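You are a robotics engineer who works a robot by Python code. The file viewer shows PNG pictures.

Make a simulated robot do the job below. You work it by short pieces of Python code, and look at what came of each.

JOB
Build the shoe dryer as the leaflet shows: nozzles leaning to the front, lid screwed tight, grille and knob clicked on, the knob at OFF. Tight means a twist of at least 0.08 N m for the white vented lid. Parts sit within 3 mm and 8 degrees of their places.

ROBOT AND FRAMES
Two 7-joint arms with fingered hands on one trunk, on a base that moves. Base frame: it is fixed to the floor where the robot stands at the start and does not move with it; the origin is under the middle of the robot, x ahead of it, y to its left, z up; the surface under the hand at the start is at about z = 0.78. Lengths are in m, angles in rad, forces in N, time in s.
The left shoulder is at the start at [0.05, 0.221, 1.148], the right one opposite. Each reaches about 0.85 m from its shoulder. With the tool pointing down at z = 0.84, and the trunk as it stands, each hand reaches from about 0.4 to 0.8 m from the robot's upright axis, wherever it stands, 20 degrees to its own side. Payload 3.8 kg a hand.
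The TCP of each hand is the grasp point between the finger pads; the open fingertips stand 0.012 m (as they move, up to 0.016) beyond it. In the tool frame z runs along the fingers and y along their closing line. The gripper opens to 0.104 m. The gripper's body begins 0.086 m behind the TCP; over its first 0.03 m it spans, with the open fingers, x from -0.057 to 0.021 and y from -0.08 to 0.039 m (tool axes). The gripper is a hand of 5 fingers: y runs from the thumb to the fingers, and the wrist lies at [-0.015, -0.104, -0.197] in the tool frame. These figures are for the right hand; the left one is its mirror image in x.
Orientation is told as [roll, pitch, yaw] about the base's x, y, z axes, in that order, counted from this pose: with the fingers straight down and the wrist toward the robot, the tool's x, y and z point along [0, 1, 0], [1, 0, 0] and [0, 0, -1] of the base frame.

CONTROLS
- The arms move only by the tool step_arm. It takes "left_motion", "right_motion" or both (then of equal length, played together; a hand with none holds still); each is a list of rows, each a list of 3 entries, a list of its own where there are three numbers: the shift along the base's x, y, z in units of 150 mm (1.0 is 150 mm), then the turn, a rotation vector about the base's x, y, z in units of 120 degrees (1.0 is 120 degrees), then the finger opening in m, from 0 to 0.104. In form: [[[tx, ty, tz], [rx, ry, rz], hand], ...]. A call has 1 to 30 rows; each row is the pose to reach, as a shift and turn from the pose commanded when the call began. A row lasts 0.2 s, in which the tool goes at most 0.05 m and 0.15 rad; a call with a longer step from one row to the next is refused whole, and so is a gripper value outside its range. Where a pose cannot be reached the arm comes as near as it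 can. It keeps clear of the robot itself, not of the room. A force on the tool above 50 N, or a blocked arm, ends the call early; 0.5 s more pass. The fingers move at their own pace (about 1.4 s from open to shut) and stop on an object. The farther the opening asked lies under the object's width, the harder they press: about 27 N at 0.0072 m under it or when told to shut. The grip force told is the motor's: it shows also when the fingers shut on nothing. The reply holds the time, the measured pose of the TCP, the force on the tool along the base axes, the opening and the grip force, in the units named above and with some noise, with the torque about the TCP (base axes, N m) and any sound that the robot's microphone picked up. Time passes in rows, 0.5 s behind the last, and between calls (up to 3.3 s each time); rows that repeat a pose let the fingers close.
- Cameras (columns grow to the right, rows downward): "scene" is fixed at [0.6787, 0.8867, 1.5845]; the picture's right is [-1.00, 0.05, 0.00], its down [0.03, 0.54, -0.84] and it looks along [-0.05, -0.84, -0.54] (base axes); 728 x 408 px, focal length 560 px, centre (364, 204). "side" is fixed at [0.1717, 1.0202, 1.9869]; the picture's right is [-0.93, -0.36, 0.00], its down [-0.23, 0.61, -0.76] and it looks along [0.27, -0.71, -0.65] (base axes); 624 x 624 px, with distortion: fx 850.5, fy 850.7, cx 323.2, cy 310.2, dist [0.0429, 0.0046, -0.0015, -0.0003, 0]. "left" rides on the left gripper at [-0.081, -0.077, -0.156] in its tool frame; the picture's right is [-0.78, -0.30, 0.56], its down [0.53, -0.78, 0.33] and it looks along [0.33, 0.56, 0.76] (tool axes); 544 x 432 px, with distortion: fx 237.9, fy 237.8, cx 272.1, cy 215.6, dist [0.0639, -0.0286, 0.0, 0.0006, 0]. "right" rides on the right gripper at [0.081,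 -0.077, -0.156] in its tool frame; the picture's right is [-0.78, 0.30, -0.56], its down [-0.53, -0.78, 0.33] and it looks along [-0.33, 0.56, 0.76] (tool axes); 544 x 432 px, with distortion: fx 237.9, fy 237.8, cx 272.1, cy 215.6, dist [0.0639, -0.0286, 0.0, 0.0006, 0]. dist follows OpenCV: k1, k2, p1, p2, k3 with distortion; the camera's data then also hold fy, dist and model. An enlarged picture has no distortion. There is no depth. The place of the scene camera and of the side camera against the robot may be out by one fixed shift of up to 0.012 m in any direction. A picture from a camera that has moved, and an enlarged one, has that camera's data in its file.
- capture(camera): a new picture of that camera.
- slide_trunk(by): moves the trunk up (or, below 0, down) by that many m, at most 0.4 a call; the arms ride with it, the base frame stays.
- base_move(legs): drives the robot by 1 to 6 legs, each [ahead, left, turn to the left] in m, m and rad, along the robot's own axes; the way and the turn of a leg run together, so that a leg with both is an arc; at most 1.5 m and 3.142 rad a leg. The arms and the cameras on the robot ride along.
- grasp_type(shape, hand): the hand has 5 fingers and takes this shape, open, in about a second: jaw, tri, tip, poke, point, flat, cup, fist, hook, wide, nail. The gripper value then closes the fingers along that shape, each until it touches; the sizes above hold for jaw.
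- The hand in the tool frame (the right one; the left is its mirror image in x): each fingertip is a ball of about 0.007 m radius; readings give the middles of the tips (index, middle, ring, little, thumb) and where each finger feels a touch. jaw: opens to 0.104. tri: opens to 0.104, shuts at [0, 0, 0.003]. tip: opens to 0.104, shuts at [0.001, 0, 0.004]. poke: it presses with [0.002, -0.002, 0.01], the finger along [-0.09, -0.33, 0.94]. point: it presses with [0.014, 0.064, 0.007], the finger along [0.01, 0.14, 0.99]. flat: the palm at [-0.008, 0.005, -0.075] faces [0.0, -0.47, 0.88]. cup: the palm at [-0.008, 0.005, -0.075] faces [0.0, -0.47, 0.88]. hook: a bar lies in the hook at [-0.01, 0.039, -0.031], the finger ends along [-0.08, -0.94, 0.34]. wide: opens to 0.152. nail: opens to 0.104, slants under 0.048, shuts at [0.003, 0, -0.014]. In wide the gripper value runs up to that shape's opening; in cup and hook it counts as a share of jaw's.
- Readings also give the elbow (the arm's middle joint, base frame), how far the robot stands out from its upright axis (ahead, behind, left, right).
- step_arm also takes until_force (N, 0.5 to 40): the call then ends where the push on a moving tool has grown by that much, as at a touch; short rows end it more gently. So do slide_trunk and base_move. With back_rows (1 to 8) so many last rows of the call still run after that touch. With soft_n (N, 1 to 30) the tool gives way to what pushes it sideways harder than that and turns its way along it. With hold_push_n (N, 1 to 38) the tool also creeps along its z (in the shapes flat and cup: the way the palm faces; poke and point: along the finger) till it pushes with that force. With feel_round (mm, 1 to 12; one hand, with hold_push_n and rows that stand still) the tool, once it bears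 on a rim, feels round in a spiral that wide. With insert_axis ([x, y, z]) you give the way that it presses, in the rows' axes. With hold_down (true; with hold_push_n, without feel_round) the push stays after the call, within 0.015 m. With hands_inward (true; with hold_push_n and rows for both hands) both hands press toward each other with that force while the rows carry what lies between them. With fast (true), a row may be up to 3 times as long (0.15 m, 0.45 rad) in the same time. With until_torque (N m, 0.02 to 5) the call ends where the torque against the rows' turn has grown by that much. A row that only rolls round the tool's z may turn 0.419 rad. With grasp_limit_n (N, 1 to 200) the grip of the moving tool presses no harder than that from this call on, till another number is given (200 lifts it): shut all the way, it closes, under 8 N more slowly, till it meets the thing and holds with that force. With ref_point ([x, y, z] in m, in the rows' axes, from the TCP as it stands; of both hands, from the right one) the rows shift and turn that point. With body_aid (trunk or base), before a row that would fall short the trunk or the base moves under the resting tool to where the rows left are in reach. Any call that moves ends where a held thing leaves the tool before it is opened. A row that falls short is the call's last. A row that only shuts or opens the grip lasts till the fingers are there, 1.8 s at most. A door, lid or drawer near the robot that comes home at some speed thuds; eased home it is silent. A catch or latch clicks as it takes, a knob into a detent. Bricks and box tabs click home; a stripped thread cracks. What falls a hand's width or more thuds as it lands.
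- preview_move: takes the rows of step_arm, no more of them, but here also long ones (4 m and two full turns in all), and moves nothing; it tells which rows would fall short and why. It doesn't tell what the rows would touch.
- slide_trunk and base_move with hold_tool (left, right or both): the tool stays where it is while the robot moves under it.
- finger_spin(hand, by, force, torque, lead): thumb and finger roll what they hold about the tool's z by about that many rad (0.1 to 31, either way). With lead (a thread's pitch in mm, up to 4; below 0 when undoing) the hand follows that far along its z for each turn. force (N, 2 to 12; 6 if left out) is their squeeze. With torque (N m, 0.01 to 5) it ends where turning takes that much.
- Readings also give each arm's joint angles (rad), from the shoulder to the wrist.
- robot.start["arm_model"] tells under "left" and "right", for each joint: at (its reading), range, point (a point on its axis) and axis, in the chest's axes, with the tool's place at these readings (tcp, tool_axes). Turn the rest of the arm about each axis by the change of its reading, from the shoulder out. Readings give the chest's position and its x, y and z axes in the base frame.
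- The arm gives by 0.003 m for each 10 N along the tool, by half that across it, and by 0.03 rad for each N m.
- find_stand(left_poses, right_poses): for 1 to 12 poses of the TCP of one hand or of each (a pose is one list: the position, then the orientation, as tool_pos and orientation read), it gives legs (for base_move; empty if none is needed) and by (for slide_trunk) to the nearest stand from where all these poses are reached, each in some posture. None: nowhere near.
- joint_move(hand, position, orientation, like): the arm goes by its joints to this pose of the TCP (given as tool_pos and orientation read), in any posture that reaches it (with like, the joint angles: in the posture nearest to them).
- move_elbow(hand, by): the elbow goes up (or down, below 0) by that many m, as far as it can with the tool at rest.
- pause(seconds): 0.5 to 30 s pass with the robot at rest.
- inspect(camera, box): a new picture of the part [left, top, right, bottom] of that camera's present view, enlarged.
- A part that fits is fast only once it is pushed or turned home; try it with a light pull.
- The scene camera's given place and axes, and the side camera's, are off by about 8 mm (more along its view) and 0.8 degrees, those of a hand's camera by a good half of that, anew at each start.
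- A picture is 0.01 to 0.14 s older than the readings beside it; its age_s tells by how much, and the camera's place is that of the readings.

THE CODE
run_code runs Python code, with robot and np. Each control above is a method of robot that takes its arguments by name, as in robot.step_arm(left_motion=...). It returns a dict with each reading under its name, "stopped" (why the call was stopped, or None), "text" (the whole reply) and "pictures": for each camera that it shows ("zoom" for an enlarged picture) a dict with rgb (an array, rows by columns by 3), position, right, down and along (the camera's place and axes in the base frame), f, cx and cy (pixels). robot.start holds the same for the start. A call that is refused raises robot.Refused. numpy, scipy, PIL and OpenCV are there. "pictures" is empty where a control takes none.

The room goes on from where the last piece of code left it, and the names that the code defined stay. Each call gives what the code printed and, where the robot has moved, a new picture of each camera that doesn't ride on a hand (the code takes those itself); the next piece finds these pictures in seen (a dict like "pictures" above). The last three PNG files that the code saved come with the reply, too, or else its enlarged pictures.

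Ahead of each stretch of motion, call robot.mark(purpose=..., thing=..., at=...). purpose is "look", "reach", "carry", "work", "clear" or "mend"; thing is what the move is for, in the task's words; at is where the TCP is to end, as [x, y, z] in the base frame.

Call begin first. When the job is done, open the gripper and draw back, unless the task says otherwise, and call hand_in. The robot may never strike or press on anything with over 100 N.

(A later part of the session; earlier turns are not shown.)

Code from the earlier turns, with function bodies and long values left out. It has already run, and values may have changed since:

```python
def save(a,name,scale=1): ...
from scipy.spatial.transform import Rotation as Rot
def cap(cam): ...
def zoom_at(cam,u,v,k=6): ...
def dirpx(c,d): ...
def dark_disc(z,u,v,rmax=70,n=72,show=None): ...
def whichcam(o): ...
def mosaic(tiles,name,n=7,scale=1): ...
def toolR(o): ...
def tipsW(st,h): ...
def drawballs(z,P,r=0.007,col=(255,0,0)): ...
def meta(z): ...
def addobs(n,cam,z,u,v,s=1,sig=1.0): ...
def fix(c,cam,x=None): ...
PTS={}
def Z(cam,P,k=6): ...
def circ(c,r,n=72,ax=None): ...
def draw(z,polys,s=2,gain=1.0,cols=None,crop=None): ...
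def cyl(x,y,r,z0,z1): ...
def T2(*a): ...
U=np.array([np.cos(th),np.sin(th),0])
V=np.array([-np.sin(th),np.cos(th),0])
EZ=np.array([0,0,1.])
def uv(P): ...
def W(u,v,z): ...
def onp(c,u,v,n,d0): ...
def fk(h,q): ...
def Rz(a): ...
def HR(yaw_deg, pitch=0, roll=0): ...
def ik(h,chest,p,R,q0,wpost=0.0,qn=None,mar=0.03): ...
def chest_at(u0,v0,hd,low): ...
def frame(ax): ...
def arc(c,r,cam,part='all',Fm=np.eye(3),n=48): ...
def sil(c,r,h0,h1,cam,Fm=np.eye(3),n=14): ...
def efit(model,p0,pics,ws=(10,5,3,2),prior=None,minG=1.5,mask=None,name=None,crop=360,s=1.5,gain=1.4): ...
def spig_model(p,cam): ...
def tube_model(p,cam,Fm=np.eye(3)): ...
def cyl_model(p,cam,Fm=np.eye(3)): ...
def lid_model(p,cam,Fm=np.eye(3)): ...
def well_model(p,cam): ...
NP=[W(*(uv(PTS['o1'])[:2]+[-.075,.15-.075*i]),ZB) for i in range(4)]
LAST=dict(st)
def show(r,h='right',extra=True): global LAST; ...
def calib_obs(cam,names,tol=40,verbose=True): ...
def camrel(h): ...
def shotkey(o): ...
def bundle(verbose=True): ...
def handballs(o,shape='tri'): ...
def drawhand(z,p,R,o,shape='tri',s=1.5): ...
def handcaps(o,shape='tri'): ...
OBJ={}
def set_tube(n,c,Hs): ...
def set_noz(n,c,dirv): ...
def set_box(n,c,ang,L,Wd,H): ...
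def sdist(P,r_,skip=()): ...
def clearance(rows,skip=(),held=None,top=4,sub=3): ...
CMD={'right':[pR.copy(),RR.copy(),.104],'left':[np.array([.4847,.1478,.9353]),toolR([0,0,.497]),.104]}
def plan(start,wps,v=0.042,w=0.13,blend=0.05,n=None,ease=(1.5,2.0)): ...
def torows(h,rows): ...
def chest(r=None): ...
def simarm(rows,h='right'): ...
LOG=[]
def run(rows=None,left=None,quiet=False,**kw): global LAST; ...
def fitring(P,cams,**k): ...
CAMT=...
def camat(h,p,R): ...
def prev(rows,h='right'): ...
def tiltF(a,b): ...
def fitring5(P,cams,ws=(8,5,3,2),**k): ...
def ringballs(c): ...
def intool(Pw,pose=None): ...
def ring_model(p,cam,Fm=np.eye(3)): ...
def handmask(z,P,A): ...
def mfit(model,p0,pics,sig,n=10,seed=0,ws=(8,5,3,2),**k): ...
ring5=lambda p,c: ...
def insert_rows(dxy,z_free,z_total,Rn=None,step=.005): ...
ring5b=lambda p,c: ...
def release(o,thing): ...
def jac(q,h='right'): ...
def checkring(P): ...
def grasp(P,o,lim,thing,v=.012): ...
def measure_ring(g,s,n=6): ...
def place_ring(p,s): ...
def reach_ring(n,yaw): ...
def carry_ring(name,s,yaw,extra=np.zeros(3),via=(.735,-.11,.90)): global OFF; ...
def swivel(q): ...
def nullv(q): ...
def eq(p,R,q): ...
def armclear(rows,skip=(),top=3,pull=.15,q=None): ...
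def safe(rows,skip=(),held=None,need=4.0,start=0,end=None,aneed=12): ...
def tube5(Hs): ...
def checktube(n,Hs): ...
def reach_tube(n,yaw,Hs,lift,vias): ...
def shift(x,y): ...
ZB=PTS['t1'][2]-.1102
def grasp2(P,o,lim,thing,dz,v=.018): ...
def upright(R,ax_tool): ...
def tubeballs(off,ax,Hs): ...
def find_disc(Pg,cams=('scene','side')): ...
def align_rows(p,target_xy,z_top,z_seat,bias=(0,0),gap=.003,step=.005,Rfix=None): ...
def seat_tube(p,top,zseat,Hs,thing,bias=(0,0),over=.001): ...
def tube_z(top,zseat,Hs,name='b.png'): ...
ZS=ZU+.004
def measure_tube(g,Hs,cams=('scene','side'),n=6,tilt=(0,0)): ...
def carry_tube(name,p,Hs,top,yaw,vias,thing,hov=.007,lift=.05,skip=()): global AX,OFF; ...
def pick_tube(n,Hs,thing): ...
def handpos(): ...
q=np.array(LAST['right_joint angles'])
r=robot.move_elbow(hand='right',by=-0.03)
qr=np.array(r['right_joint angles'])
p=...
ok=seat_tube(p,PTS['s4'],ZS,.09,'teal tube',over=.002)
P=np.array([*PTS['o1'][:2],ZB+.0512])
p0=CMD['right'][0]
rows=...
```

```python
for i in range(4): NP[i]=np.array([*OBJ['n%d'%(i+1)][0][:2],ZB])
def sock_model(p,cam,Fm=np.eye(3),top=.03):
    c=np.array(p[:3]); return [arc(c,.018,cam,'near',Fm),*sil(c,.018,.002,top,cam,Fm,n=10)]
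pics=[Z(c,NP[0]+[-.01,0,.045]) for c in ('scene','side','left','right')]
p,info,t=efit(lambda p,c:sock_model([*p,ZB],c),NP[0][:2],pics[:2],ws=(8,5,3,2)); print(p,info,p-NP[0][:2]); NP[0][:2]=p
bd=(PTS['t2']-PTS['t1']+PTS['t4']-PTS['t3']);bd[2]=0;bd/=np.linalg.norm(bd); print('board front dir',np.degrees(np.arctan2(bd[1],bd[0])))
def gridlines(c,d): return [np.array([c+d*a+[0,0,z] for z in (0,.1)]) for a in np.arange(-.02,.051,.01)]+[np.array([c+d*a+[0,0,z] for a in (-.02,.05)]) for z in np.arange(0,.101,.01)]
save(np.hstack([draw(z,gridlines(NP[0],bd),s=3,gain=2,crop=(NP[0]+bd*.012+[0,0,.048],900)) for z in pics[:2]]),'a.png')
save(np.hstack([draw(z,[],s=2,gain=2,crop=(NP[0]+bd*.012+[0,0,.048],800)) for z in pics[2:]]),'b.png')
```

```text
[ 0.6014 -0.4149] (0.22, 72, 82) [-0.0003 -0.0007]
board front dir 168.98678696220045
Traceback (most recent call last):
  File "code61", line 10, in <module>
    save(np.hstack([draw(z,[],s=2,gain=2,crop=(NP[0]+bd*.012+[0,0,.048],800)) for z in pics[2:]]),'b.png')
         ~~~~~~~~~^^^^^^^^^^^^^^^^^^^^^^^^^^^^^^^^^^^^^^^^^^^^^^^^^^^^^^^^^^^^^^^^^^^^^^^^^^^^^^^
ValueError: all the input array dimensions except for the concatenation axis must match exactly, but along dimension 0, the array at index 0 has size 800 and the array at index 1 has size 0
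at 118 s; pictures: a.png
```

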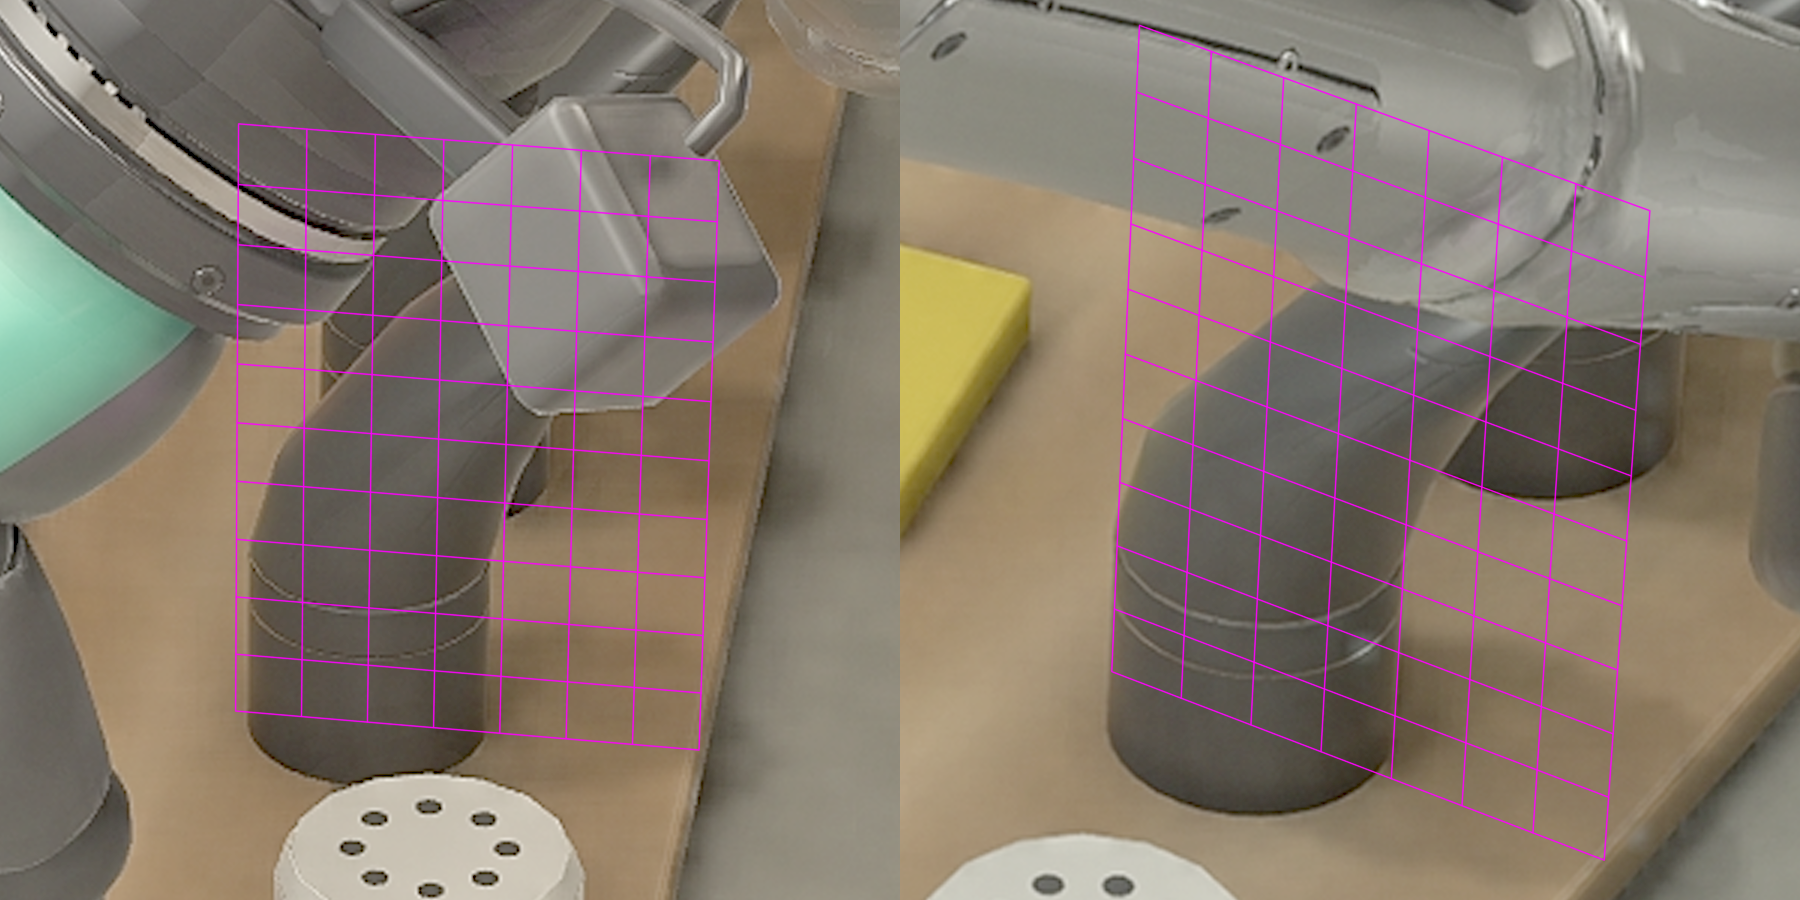

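```python
def chest_mod(du,dv,up):
    cp,cR=chest(); hd=LAST['robot x, y, heading'][2]; fw=np.array([np.cos(hd),np.sin(hd),0]); lf=np.array([-fw[1],fw[0],0])
    return cp+du*U+dv*V+up*(1.09*EZ-.41*fw), Rot.from_rotvec(-1.45*up*lf).as_matrix()@cR
def simseq(ch,q,poses,start):
    cur=start
    for name,wps in poses:
        rows=plan(cur,wps); zmin=9;vmin=9;em=0;dm=0;dn=9
        for p,R,o in rows:
            q,e,pts=ik('right',ch,p,R,q,mar=0.0); E=uv(pts[3]); em=max(em,e); d=np.linalg.norm(pts[5]-pts[1]);dm=max(dm,d);dn=min(dn,d); vmin=min(vmin,E[1]); zmin=min(zmin,E[2] if E[0]>.32 else 9)
        cur=rows[-1]; print('  %-6s err %.4f d %.2f-%.3f zmin %.3f vmin %.3f'%(name,em,dn,dm,zmin,vmin),np.round(q,2),np.round(E,2))
    return q
def PP(n,z): return np.array([*PTS[n][:2],z])
hg=lambda c,z: np.array([c[0],c[1],z])-.018*U
seq=[('o1',[(W(.76,-.25,.99),HR(5),None),(PP('o1',.92),HR(0),None),(PP('o1',.841),None,None)]),
('s1',[(PP('o1',.90),None,None),(W(.72,-.05,1.025),HR(25),None),(PP('s1',1.025),HR(45),None),(PP('s1',.98),None,None)]),
('o2',[(PP('s1',1.04),None,None),(W(.75,-.2,1.0),HR(10),None),(PP('o2',.92),HR(-15),None),(PP('o2',.841),None,None)]),
('s2',[(PP('o2',.90),None,None),(W(.72,-.05,1.025),HR(25),None),(PP('s2',1.025),HR(35),None),(PP('s2',.98),None,None)])]
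for i,(s,z) in enumerate([('s1',1.05),('s2',1.05),('s3',.995),('s4',.995)]):
    seq+=[('n%d'%(i+1),[(W(.64,-.1,1.07),HR(0,-30),None),(hg(NP[i],.92)-.04*U,HR(0,-35),None),(hg(NP[i],.855),None,None)]),
          ('>'+s,[(hg(NP[i],.92),None,None),(W(.66,-.05,z+.05),None,None),(hg(PTS[s],z+.045),HR(-2.4,-35),None),(hg(PTS[s],z),None,None)])]
for du,dv,up in ((0,.05,.10),(-.02,.08,.12)):
    ch=chest_mod(du,dv,up); print((du,dv,up),'shoulder',uv(ch[0]+ch[1]@np.array([0.0397,-0.221,0])))
    st0=[CMD['right'][0]+du*U+dv*V+[0,0,up],CMD['right'][1],.05]
    q,_,_=ik('right',ch,st0[0],st0[1],np.array(LAST['right_joint angles']),mar=0); simseq(ch,q,seq,st0)
```

```text
(0, 0.05, 0.1) shoulder [ 0.235  -0.2193  1.1443]
  o1     err 0.0000 d 0.41-0.486 zmin 0.925 vmin -0.406 [ 0.01  0.64  1.03  1.54  0.59 -1.37 -0.17] [ 0.35 -0.38  0.93]
  s1     err 0.0000 d 0.40-0.587 zmin 0.928 vmin -0.384 [ 1.44  0.25 -0.76  0.88  0.67 -1.29  0.29] [ 0.49 -0.08  1.09]
  o2     err 0.0000 d 0.42-0.587 zmin 0.942 vmin -0.409 [-0.04  0.71  1.1   1.41  0.52 -1.3  -0.01] [ 0.35 -0.4   0.94]
  s2     err 0.0000 d 0.40-0.532 zmin 0.946 vmin -0.404 [ 1.29  0.49 -0.74  1.29  0.64 -1.45  0.54] [ 0.51 -0.15  1.05]
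  n1     err 0.0443 d 0.25-0.516 zmin 1.029 vmin -0.504 [-0.87  0.45  0.69  2.33 -0.28 -0.63  1.2 ] [ 0.17 -0.46  0.99]
  >s1    err 0.0696 d 0.25-0.476 zmin 1.102 vmin -0.491 [-1.15  2.57  1.26  1.6   0.55 -1.41  1.81] [ 0.52 -0.16  1.21]
  n2     err 0.0602 d 0.25-0.472 zmin 1.120 vmin -0.506 [-0.96  0.37  0.87  2.23 -0.07 -0.4   1.06] [ 0.14 -0.46  1.01]
  >s2    err 0.0223 d 0.25-0.469 zmin 1.106 vmin -0.505 [-1.15  2.57  1.25  1.64  0.56 -1.62  1.81] [ 0.52 -0.16  1.21]
  n3     err 0.0384 d 0.25-0.464 zmin 1.108 vmin -0.507 [-0.98  0.33  1.    2.07  0.45 -0.22  0.58] [ 0.13 -0.46  1.01]
  >s3    err 0.0198 d 0.25-0.426 zmin 1.093 vmin -0.490 [-1.15  2.45  1.11  1.83  0.51 -1.68  1.95] [ 0.52 -0.2   1.2 ]
  n4     err 0.0367 d 0.25-0.419 zmin 1.114 vmin -0.506 [-0.95  0.34  1.12  1.86  1.55 -0.22 -0.52] [ 0.14 -0.46  1.01]
  >s4    err 0.0208 d 0.25-0.414 zmin 1.065 vmin -0.472 [-0.95  2.25  0.88  2.08  0.5  -1.64  2.02] [ 0.51 -0.26  1.22]
(-0.02, 0.08, 0.12) shoulder [ 0.2088 -0.1945  1.1672]
  o1     err 0.0000 d 0.43-0.525 zmin 0.977 vmin -0.395 [-0.09  0.78  0.95  1.33  0.73 -1.19 -0.17] [ 0.33 -0.38  0.98]
  s1     err 0.0000 d 0.43-0.588 zmin 0.979 vmin -0.384 [ 1.39  0.32 -0.8   0.86  0.74 -1.22  0.25] [ 0.47 -0.07  1.1 ]
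  o2     err 0.0000 d 0.44-0.588 zmin 0.987 vmin -0.390 [-0.05  0.82  1.03  1.17  0.58 -1.16 -0.06] [ 0.35 -0.38  0.99]
  s2     err 0.0000 d 0.42-0.547 zmin 0.980 vmin -0.385 [ 1.18  0.51 -0.64  1.27  0.6  -1.41  0.45] [ 0.48 -0.14  1.06]
  n1     err 0.0165 d 0.25-0.520 zmin 0.998 vmin -0.445 [-0.77  0.39  0.71  2.18 -0.16 -0.51  0.99] [ 0.15 -0.41  0.98]
  >s1    err 0.0576 d 0.26-0.484 zmin 1.031 vmin -0.437 [-1.15  2.57  1.15  1.57  0.57 -1.36  1.85] [ 0.49 -0.14  1.23]
  n2     err 0.0481 d 0.25-0.480 zmin 1.133 vmin -0.479 [-0.93  0.44  0.85  2.06 -0.08 -0.32  1.08] [ 0.14 -0.44  1.02]
  >s2    err 0.0071 d 0.25-0.476 zmin 1.103 vmin -0.465 [-1.15  2.57  1.13  1.6   0.58 -1.56  1.86] [ 0.49 -0.14  1.23]
  n3     err 0.0143 d 0.25-0.470 zmin 1.142 vmin -0.480 [-0.98  0.44  0.96  1.89  0.49 -0.14  0.56] [ 0.14 -0.45  1.04]
  >s3    err 0.0000 d 0.26-0.427 zmin 0.977 vmin -0.457 [ 0.78  0.54 -0.63  1.82 -0.39 -1.63  1.14] [ 0.43 -0.18  0.98]
  n4     err 0.0133 d 0.25-0.462 zmin 0.967 vmin -0.449 [-0.78  0.38  1.14  1.67  1.66 -0.35 -0.77] [ 0.14 -0.42  0.99]
  >s4    err 0.0000 d 0.26-0.456 zmin 0.906 vmin -0.437 [ 0.41  0.33 -0.17  2.05 -0.57 -1.45  0.79] [ 0.35 -0.19  0.91]
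at 118 s; pictures: none, as the robot has not moved
```

```python
for du,dv,up in ((0,0,.05),(0,0,.06),(0,0,.075)):
    ch=chest_mod(du,dv,up); print((du,dv,up),'shoulder',uv(ch[0]+ch[1]@np.array([0.0397,-0.221,0])))
    st0=[CMD['right'][0]+du*U+dv*V+[0,0,up],CMD['right'][1],.05]
    q,_,_=ik('right',ch,st0[0],st0[1],np.array(LAST['right_joint angles']),mar=0); simseq(ch,q,seq[:4],st0)
```

```text
(0, 0, 0.05) shoulder [ 0.2503 -0.2565  1.0869]
  o1     err 0.0000 d 0.41-0.446 zmin 0.865 vmin -0.432 [ 0.15  0.63  1.03  1.74  0.53 -1.56 -0.09] [ 0.37 -0.4   0.86]
  s1     err 0.0000 d 0.40-0.610 zmin 0.870 vmin -0.411 [ 1.72  0.11 -0.85  0.62  0.74 -1.28  0.28] [ 0.48 -0.08  1.09]
  o2     err 0.0000 d 0.41-0.612 zmin 0.880 vmin -0.442 [ 0.07  0.69  1.11  1.63  0.47 -1.51  0.06] [ 0.37 -0.43  0.88]
  s2     err 0.0000 d 0.39-0.553 zmin 0.885 vmin -0.432 [ 1.59  0.42 -0.92  1.16  0.76 -1.48  0.6 ] [ 0.52 -0.16  1.05]
(0, 0, 0.06) shoulder [ 0.2473 -0.2591  1.0983]
  o1     err 0.0000 d 0.41-0.449 zmin 0.880 vmin -0.436 [ 0.07  0.64  1.    1.72  0.58 -1.5  -0.05] [ 0.36 -0.42  0.88]
  s1     err 0.0000 d 0.40-0.612 zmin 0.885 vmin -0.425 [ 1.7   0.1  -0.87  0.58  0.76 -1.25  0.27] [ 0.48 -0.08  1.1 ]
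  o2     err 0.0000 d 0.41-0.613 zmin 0.889 vmin -0.446 [ 0.05  0.68  1.1   1.62  0.47 -1.47  0.07] [ 0.36 -0.43  0.89]
  s2     err 0.0000 d 0.39-0.555 zmin 0.894 vmin -0.434 [ 1.53  0.4  -0.86  1.14  0.71 -1.47  0.58] [ 0.52 -0.15  1.05]
(0, 0, 0.075) shoulder [ 0.2427 -0.2629  1.1156]
  o1     err 0.0000 d 0.41-0.454 zmin 0.896 vmin -0.444 [ 0.02  0.64  0.97  1.7   0.58 -1.45 -0.03] [ 0.35 -0.42  0.9 ]
  s1     err 0.0000 d 0.40-0.616 zmin 0.900 vmin -0.429 [ 1.67  0.07 -0.86  0.51  0.75 -1.2   0.25] [ 0.47 -0.07  1.11]
  o2     err 0.0000 d 0.41-0.616 zmin 0.909 vmin -0.453 [-0.03  0.69  1.06  1.59  0.5  -1.41  0.11] [ 0.35 -0.44  0.91]
  s2     err 0.0000 d 0.39-0.559 zmin 0.912 vmin -0.441 [ 1.48  0.38 -0.84  1.12  0.67 -1.44  0.56] [ 0.51 -0.15  1.06]
at 118 s; pictures: none, as the robot has not moved
```

```python
robot.mark(purpose='clear',thing='teal tube',at=(CMD['right'][0]+[0,0,.06]).tolist())
r=robot.slide_trunk(by=0.06); show(r)
for h in CMD: CMD[h][0]=CMD[h][0]+[0,0,.06]; print(h,(np.array(r[h+'_tool_pos'])-CMD[h][0])*1000)
print((handpos()-CMD['right'][0])*1000)
qr=np.array(r['right_joint angles'])
P=np.array([*PTS['o1'][:2],ZB+.0512])
rows=plan(CMD['right'],[(W(.745,-.22,.975),HR(8),.052),(P+[0,0,.085],HR(5),.052),(P+[0,0,.046],None,None)],blend=[.08,.04],ease=(1.5,3))
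print(armclear(rows+[[P,HR(5),.05]],pull=0))
if safe(rows) and prev(rows).startswith('every'):
    robot.mark(purpose='reach',thing='orange extension',at=P.tolist()); r=run(rows); print(checktube('o1',.055))
```

```text
t 118.9 stop None | pos [0.7028, -0.0961, 0.9792] uv [0.7077 0.0484 0.9792] ori [-0.01, -0.013, 0.147] F [-1.2, -0.7, 0.5] T [-0.04, 0.03, -0.01] open 0.0517 grip 0.1 elbow uv [ 0.5053 -0.2316  0.967 ] q [1.1, 0.562, -0.38, 1.707, 0.417, -1.827, 0.628]
right [ 2.1479 -0.3454 -1.8162]
left [-0.1941  1.4106 -4.5   ]
[ 1.0691  0.7082 -1.9255]
([('table', 31, 15), ('n1', 78, 1), ('n3', 78, 15)], 'ikerr 0.0000 dmax 0.455', array([ 0.17,  0.6 ,  1.03,  1.7 ,  0.55, -1.54, -0.22]), array([ 0.373, -0.396,  0.875]), 18)
n 15 hand [('o1', 18.7, 14), ('T4', 24.7, 0), ('n3', 45.7, 14), ('o2', 54.5, 14)] 
  arm0 ([('table', 46, 14), ('n1', 78, 1), ('n2', 88, 3)], 'ikerr 0.0000 dmax 0.451', array([ 0.22,  0.67,  1.04,  1.72,  0.56, -1.65, -0.19]), array([ 0.392, -0.401,  0.89 ]), 17) 
  armP ([('table', 40, 14), ('n1', 78, 1), ('n2', 89, 3)], 'ikerr 0.0000 dmax 0.451', array([ 0.33,  0.62,  1.05,  1.72,  0.45, -1.7 , -0.28]), array([ 0.404, -0.376,  0.884]), 9)
t 122.4 stop None | pos [0.6513, -0.5775, 0.8878] uv [ 0.7549 -0.4334  0.8878] ori [0.004, 0.001, -0.115] F [-0.7, 0.0, -0.1] T [0.04, -0.02, -0.01] open 0.0517 grip 0.2 elbow uv [ 0.3806 -0.427   0.8993] q [0.099, 0.73, 1.031, 1.712, 0.658, -1.6, -0.113]
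   > right joints allow a turn about the tool's z of: [2.793, -1.745]
   meas-cmd mm [-0.1 -0.5  1.1] rot [0.004 0.001 0.002]
tube off [-0.0865  0.0885] (0.25, 254, 271)
True
at 122 s; pictures: scene, side, a.png
```

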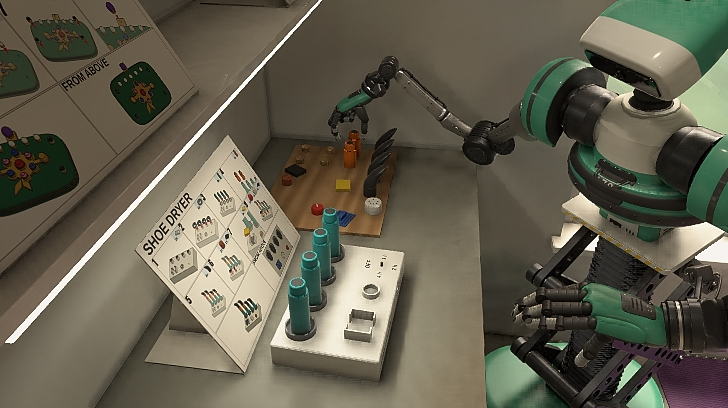

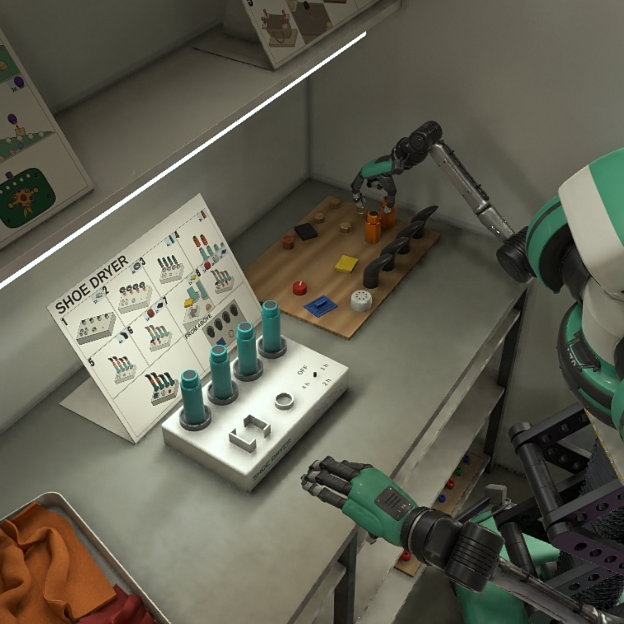

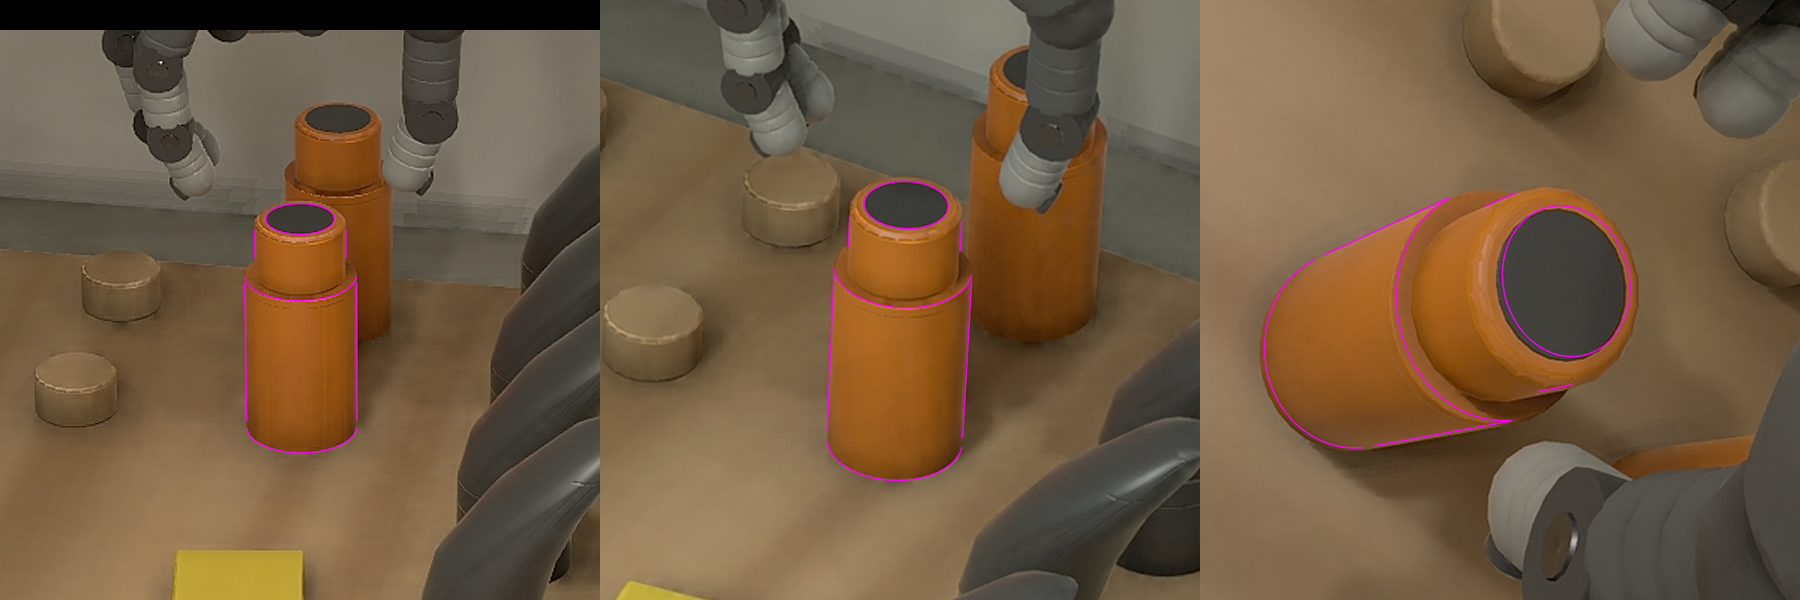

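```python
NP2=[[Z(c,NP[i]+bd*.012+[0,0,.048],6 if c!='right' else 2.5) for c in ('scene','side','left')] for i in range(4)]
TOP={}
for i in range(1,5):
    q=tube_z(PTS['s%d'%i],ZS,.09); TOP[i]=q[:3]+.1102*tiltF(*q[3:])[:,2]; d,e=find_disc(TOP[i]); print(i,TOP[i],(d-TOP[i])*1000,e*1000)
save(np.hstack([draw(z,gridlines(NP[0],bd),s=3,gain=2,crop=(NP[0]+bd*.012+[0,0,.048],900)) for z in NP2[0][:2]]),'c.png')
p,ok=pick_tube('o1',.055,'orange extension')
if ok: p,info=carry_tube('o1',p,.055,TOP[1],45,[(W(.735,-.07,1.022),HR(25),None)],'orange extension')
```

```text
seated mm [-0.2802 -0.1262  0.4646] tilt [-0.0048 -0.0024] (0.28, 211, 221)
1 [0.7566 0.1248 0.9494] [ 0.1086 -0.2148 -0.2113] [0.0156 0.0156]
seated mm [-0.4743 -0.9033  0.3957] tilt [-0.0048 -0.0013] (0.27, 197, 216)
2 [0.738  0.0503 0.9494] [ 0.1095 -0.2963 -0.2506] [0.0241 0.0241]
seated mm [-0.2586 -0.1619  0.4272] tilt [-0.0029 -0.0011] (0.27, 195, 213)
3 [ 0.7198 -0.0228  0.9494] [ 0.1117 -0.3317 -0.2294] [0.0061 0.0061]
seated mm [ 0.7818 -0.8794  0.2705] tilt [-0.0129 -0.0063] (0.26, 189, 215)
4 [ 0.7018 -0.0961  0.9492] [ 0.0036 -0.1559 -0.1111] [0.017 0.017]
t 125.0 stop None | pos [0.6513, -0.5779, 0.8411] uv [ 0.755  -0.4338  0.8411] ori [0.003, 0.001, -0.114] F [0.0, 0.4, -0.5] T [0.0, 0.01, -0.03] open 0.0285 grip 18.0 elbow uv [ 0.3634 -0.42    0.8856] q [0.07, 0.648, 1.012, 1.695, 0.632, -1.499, -0.148]
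   > right_touch: [[0.0068, 0.0156, 0.0039], [-0.007, 0.0174, 0.0047], -, -, [0.0003, -0.0179, 0.0031]]
   > right joints allow a turn about the tool's z of: [2.967, -1.745]
   meas-cmd mm [ 0.4 -0.9  0.4] rot [0.003 0.001 0.003]
   tips [[0.0095, 0.0209, 0.0046], [-0.0087, 0.021, 0.0046], [-0.0239, -0.0067, -0.06], [-0.0364, -0.0075, -0.0666], [-0.0003, -0.0236, 0.0027]]
tube [ 0.6509 -0.5776  0.7901 -0.0182  0.0058] (0.25, 230, 244)
n 23 hand [('T1', 7.4, 20), ('T4', 24.8, 12), ('T3', 26.3, 14), ('T2', 27.9, 16)] 
  arm0 ([('table', 43, 0), ('shelf', 81, 19), ('n3', 88, 0)], 'ikerr 0.0000 dmax 0.615', array([ 1.75,  0.08, -0.86,  0.52,  0.79, -1.25,  0.25]), array([ 0.471, -0.072,  1.118]), 51) 
  armP ([('table', 39, 0), ('n1', 80, 11), ('shelf', 81, 19)], 'ikerr 0.0000 dmax 0.615', array([ 1.7 ,  0.02, -0.58,  0.52,  0.53, -1.3 ,  0.19]), array([ 0.464, -0.064,  1.109]), 34)
t 130.2 stop None | pos [0.7564, 0.1255, 1.0073] uv [0.7152 0.2763 1.0073] ori [0.018, 0.001, 0.581] F [-0.3, 0.2, -0.6] T [0.0, -0.02, 0.01] open 0.0274 grip 18.4 elbow uv [ 0.4642 -0.0589  1.1134] q [1.709, 0.005, -0.552, 0.496, 0.501, -1.295, 0.182]
   > right_touch: [[0.007, 0.0169, 0.0042], [-0.0077, 0.0175, 0.004], -, -, [0.0001, -0.0167, 0.0032]]
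   > right joints allow a turn about the tool's z of: [0.349, -0.175]
   meas-cmd mm [-0.2  1.2  0.2] rot [-0.003  0.003 -0.   ]
tube [0.7555 0.1259 0.9569 0.0111 0.0198] (0.25, 224, 251)
off mm [-1.02    1.1441  7.4743]
at 130 s; pictures: scene, side, c.png, a.png
```

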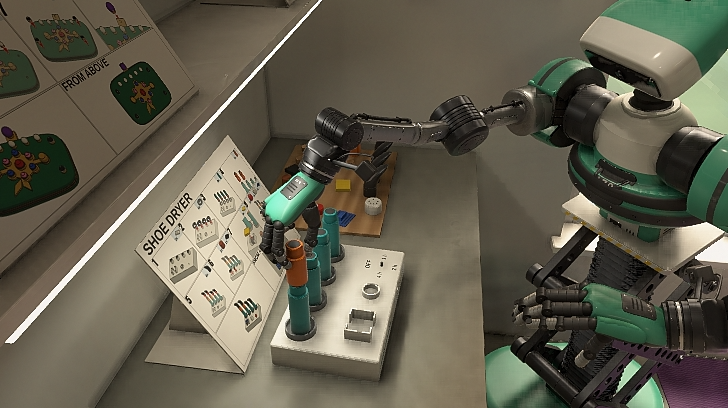

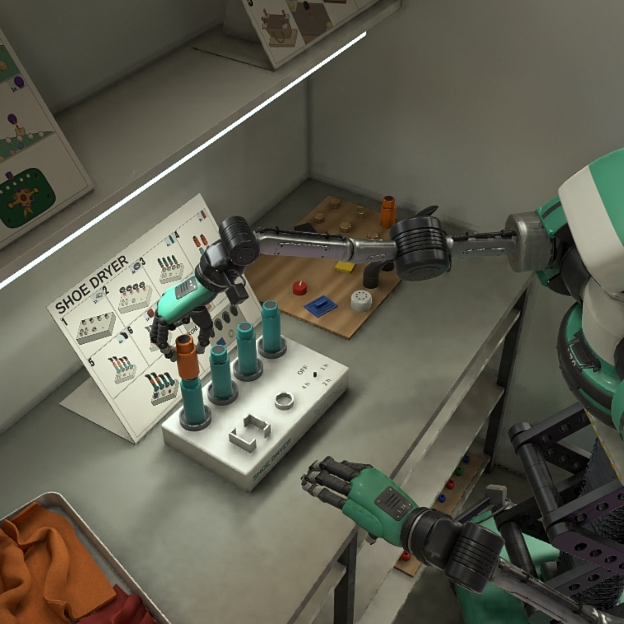

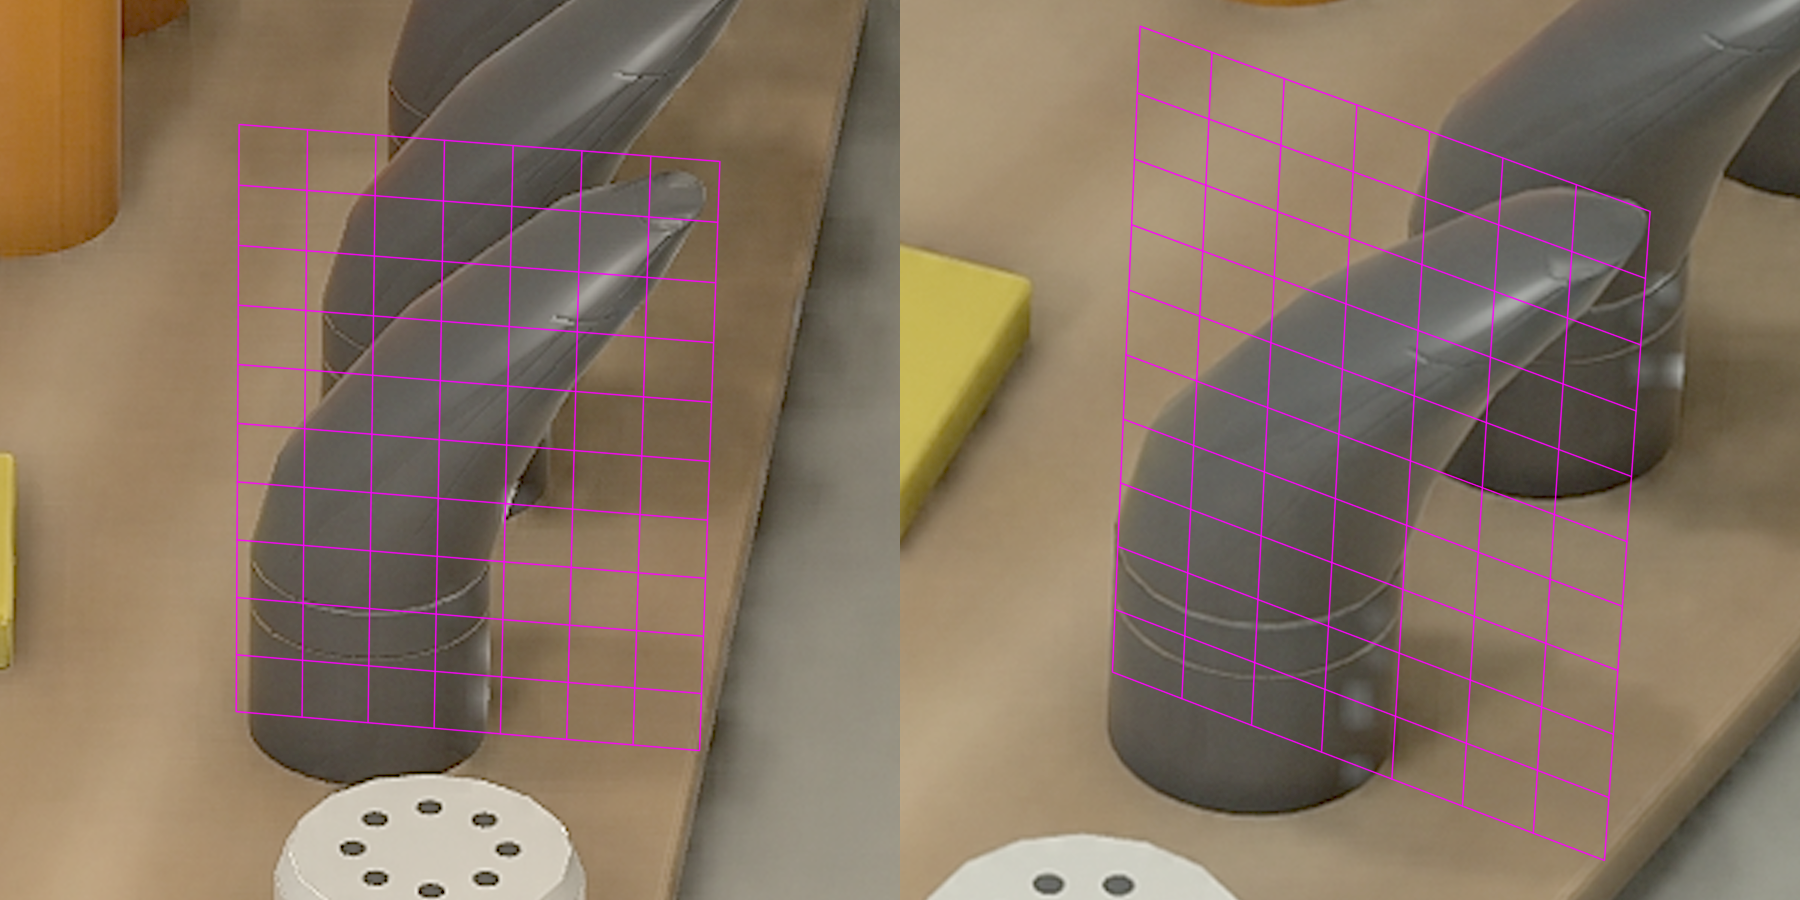

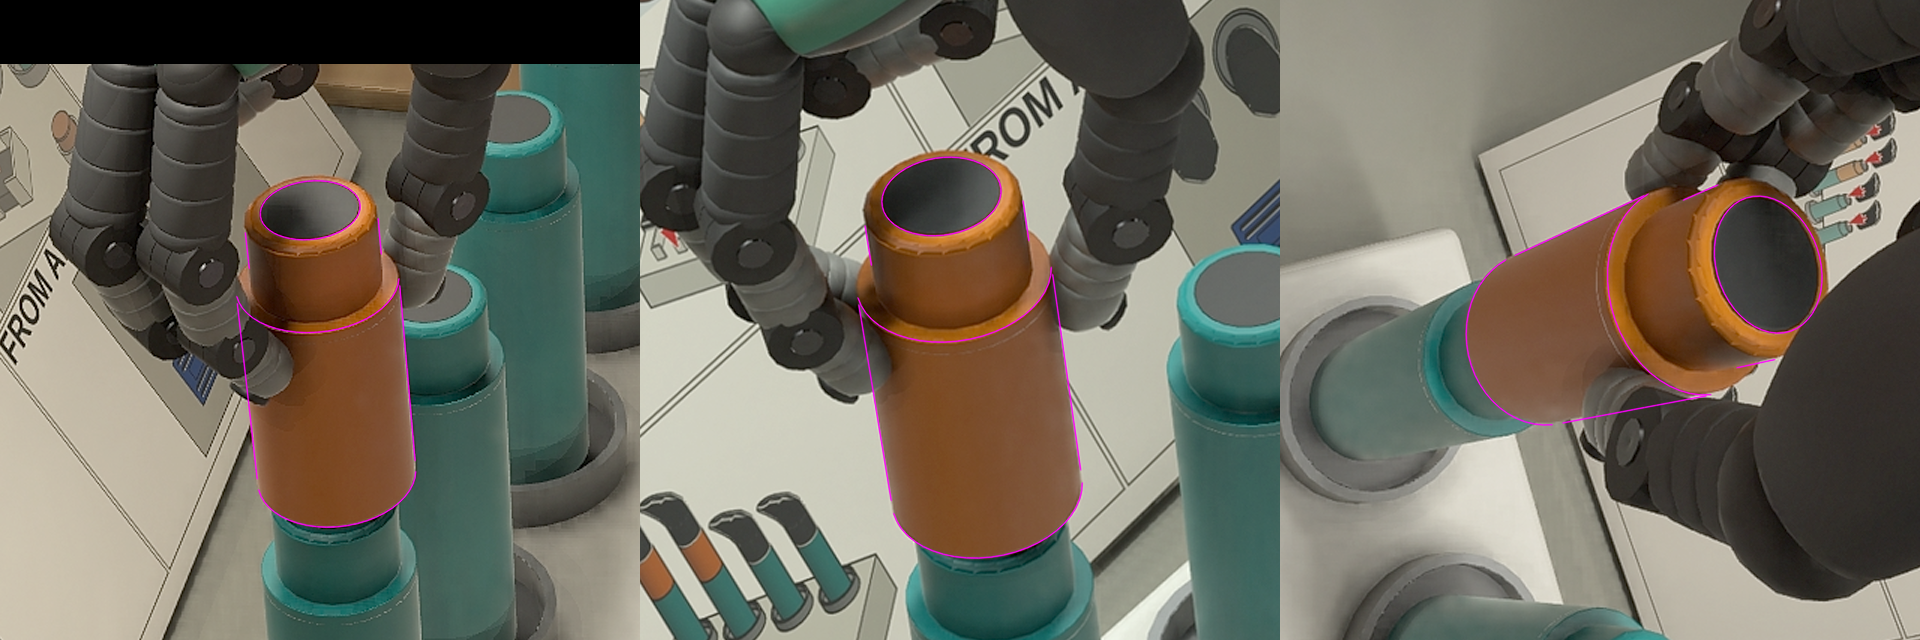

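```python
ok=seat_tube(p,TOP[1],ZS+.0902,.055,'orange extension',over=.002); print(ok)
if ok:
    release(.052,'orange extension'); set_tube('O1',[*TOP[1][:2],ZS+.09],.055)
    P=np.array([*PTS['o2'][:2],ZB+.0512]); p0=CMD['right'][0]
    rows=plan(CMD['right'],[(p0+[0,0,.062],None,None),(W(.73,-.02,1.02),HR(22),None),(P+[0,0,.10],HR(-15),.052),(P+[0,0,.046],None,None)],blend=[.015,.1,.04],ease=(1.5,3))
    print(armclear(rows+[[P,HR(-15),.05]],pull=0)); pv=prev(rows); print(pv)
    if safe(rows,start=2) and pv.startswith('every'):
        robot.mark(purpose='reach',thing='orange extension',at=P.tolist()); r=run(rows); print(checktube('o2',.055))
```

```text
t 132.0 stop None | pos [0.7561, 0.1235, 0.9782] uv [0.7153 0.2743 0.9782] ori [0.002, -0.012, 0.582] F [1.7, -0.3, 4.0] T [0.01, 0.02, 0.02] open 0.0274 grip 18.0 elbow uv [ 0.4664 -0.0683  1.0798] q [1.609, 0.04, -0.567, 0.618, 0.473, -1.286, 0.211]
   > right_touch: [[0.0063, 0.0172, 0.004], [-0.0076, 0.0178, 0.0042], -, -, [-0.0004, -0.0183, 0.0027]]
   > right joints allow a turn about the tool's z of: [0.524, -0.349]
   meas-cmd mm [-0.5 -0.2  1. ] rot [0.002 0.004 0.001]
seated mm [ 0.671  -0.821   0.3285] tilt [-0.0003 -0.0025] (0.25, 176, 200)
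True
t 133.5 stop None | pos [0.7568, 0.1231, 0.9757] uv [0.7161 0.274  0.9757] ori [0.0, -0.013, 0.581] F [0.0, 0.3, -0.1] T [0.0, 0.0, 0.0] open 0.0511 grip 0.1 elbow uv [ 0.4664 -0.0683  1.0798] q [1.607, 0.04, -0.567, 0.616, 0.473, -1.286, 0.211]
   > left_mean force: [0.19, -0.43, -0.07]
   > right_mean force: [-0.02, 0.14, 1.4]
   > right joints allow a turn about the tool's z of: [0.524, -0.349]
   meas-cmd mm [ 0.2 -0.6 -1.5] rot [ 0.001  0.002 -0.   ]
([('table', 36, 24), ('wall', 80, 23), ('shelf', 82, 2)], 'ikerr 0.0000 dmax 0.615', array([ 0.19,  0.62,  1.11,  1.61,  0.34, -1.51, -0.04]), array([ 0.379, -0.398,  0.88 ]), 15)
every row is in reach
n 24 hand [('o2', 18.7, 21), ('O1', 23.0, 0), ('wall', 35.7, 20), ('n4', 47.6, 21)] 
  arm0 ([('table', 55, 23), ('wall', 80, 23), ('shelf', 82, 2)], 'ikerr 0.0000 dmax 0.615', array([ 0.19,  0.71,  1.11,  1.63,  0.38, -1.61, -0.  ]), array([ 0.392, -0.413,  0.899]), 17) 
  armP ([('table', 48, 23), ('wall', 80, 22), ('shelf', 82, 2)], 'ikerr 0.0000 dmax 0.615', array([ 0.33,  0.66,  1.13,  1.63,  0.26, -1.64, -0.11]), array([ 0.407, -0.385,  0.892]), 8)
t 138.6 stop None | pos [0.6383, -0.6518, 0.8898] uv [ 0.7572 -0.5088  0.8898] ori [-0.005, 0.0, -0.463] F [0.0, -0.8, 1.5] T [0.0, -0.01, -0.03] open 0.0512 grip 0.0 elbow uv [ 0.3798 -0.4348  0.9084] q [0.066, 0.763, 1.105, 1.627, 0.485, -1.566, 0.08]
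   > right joints allow a turn about the tool's z of: [1.222, -1.571]
   meas-cmd mm [ 1.2 -1.3  3.1] rot [-0.004  0.002  0.003]
tube off [ 0.0447 -0.0418] (0.25, 254, 269)
True
at 139 s; pictures: scene, side, b.png, a.png
```

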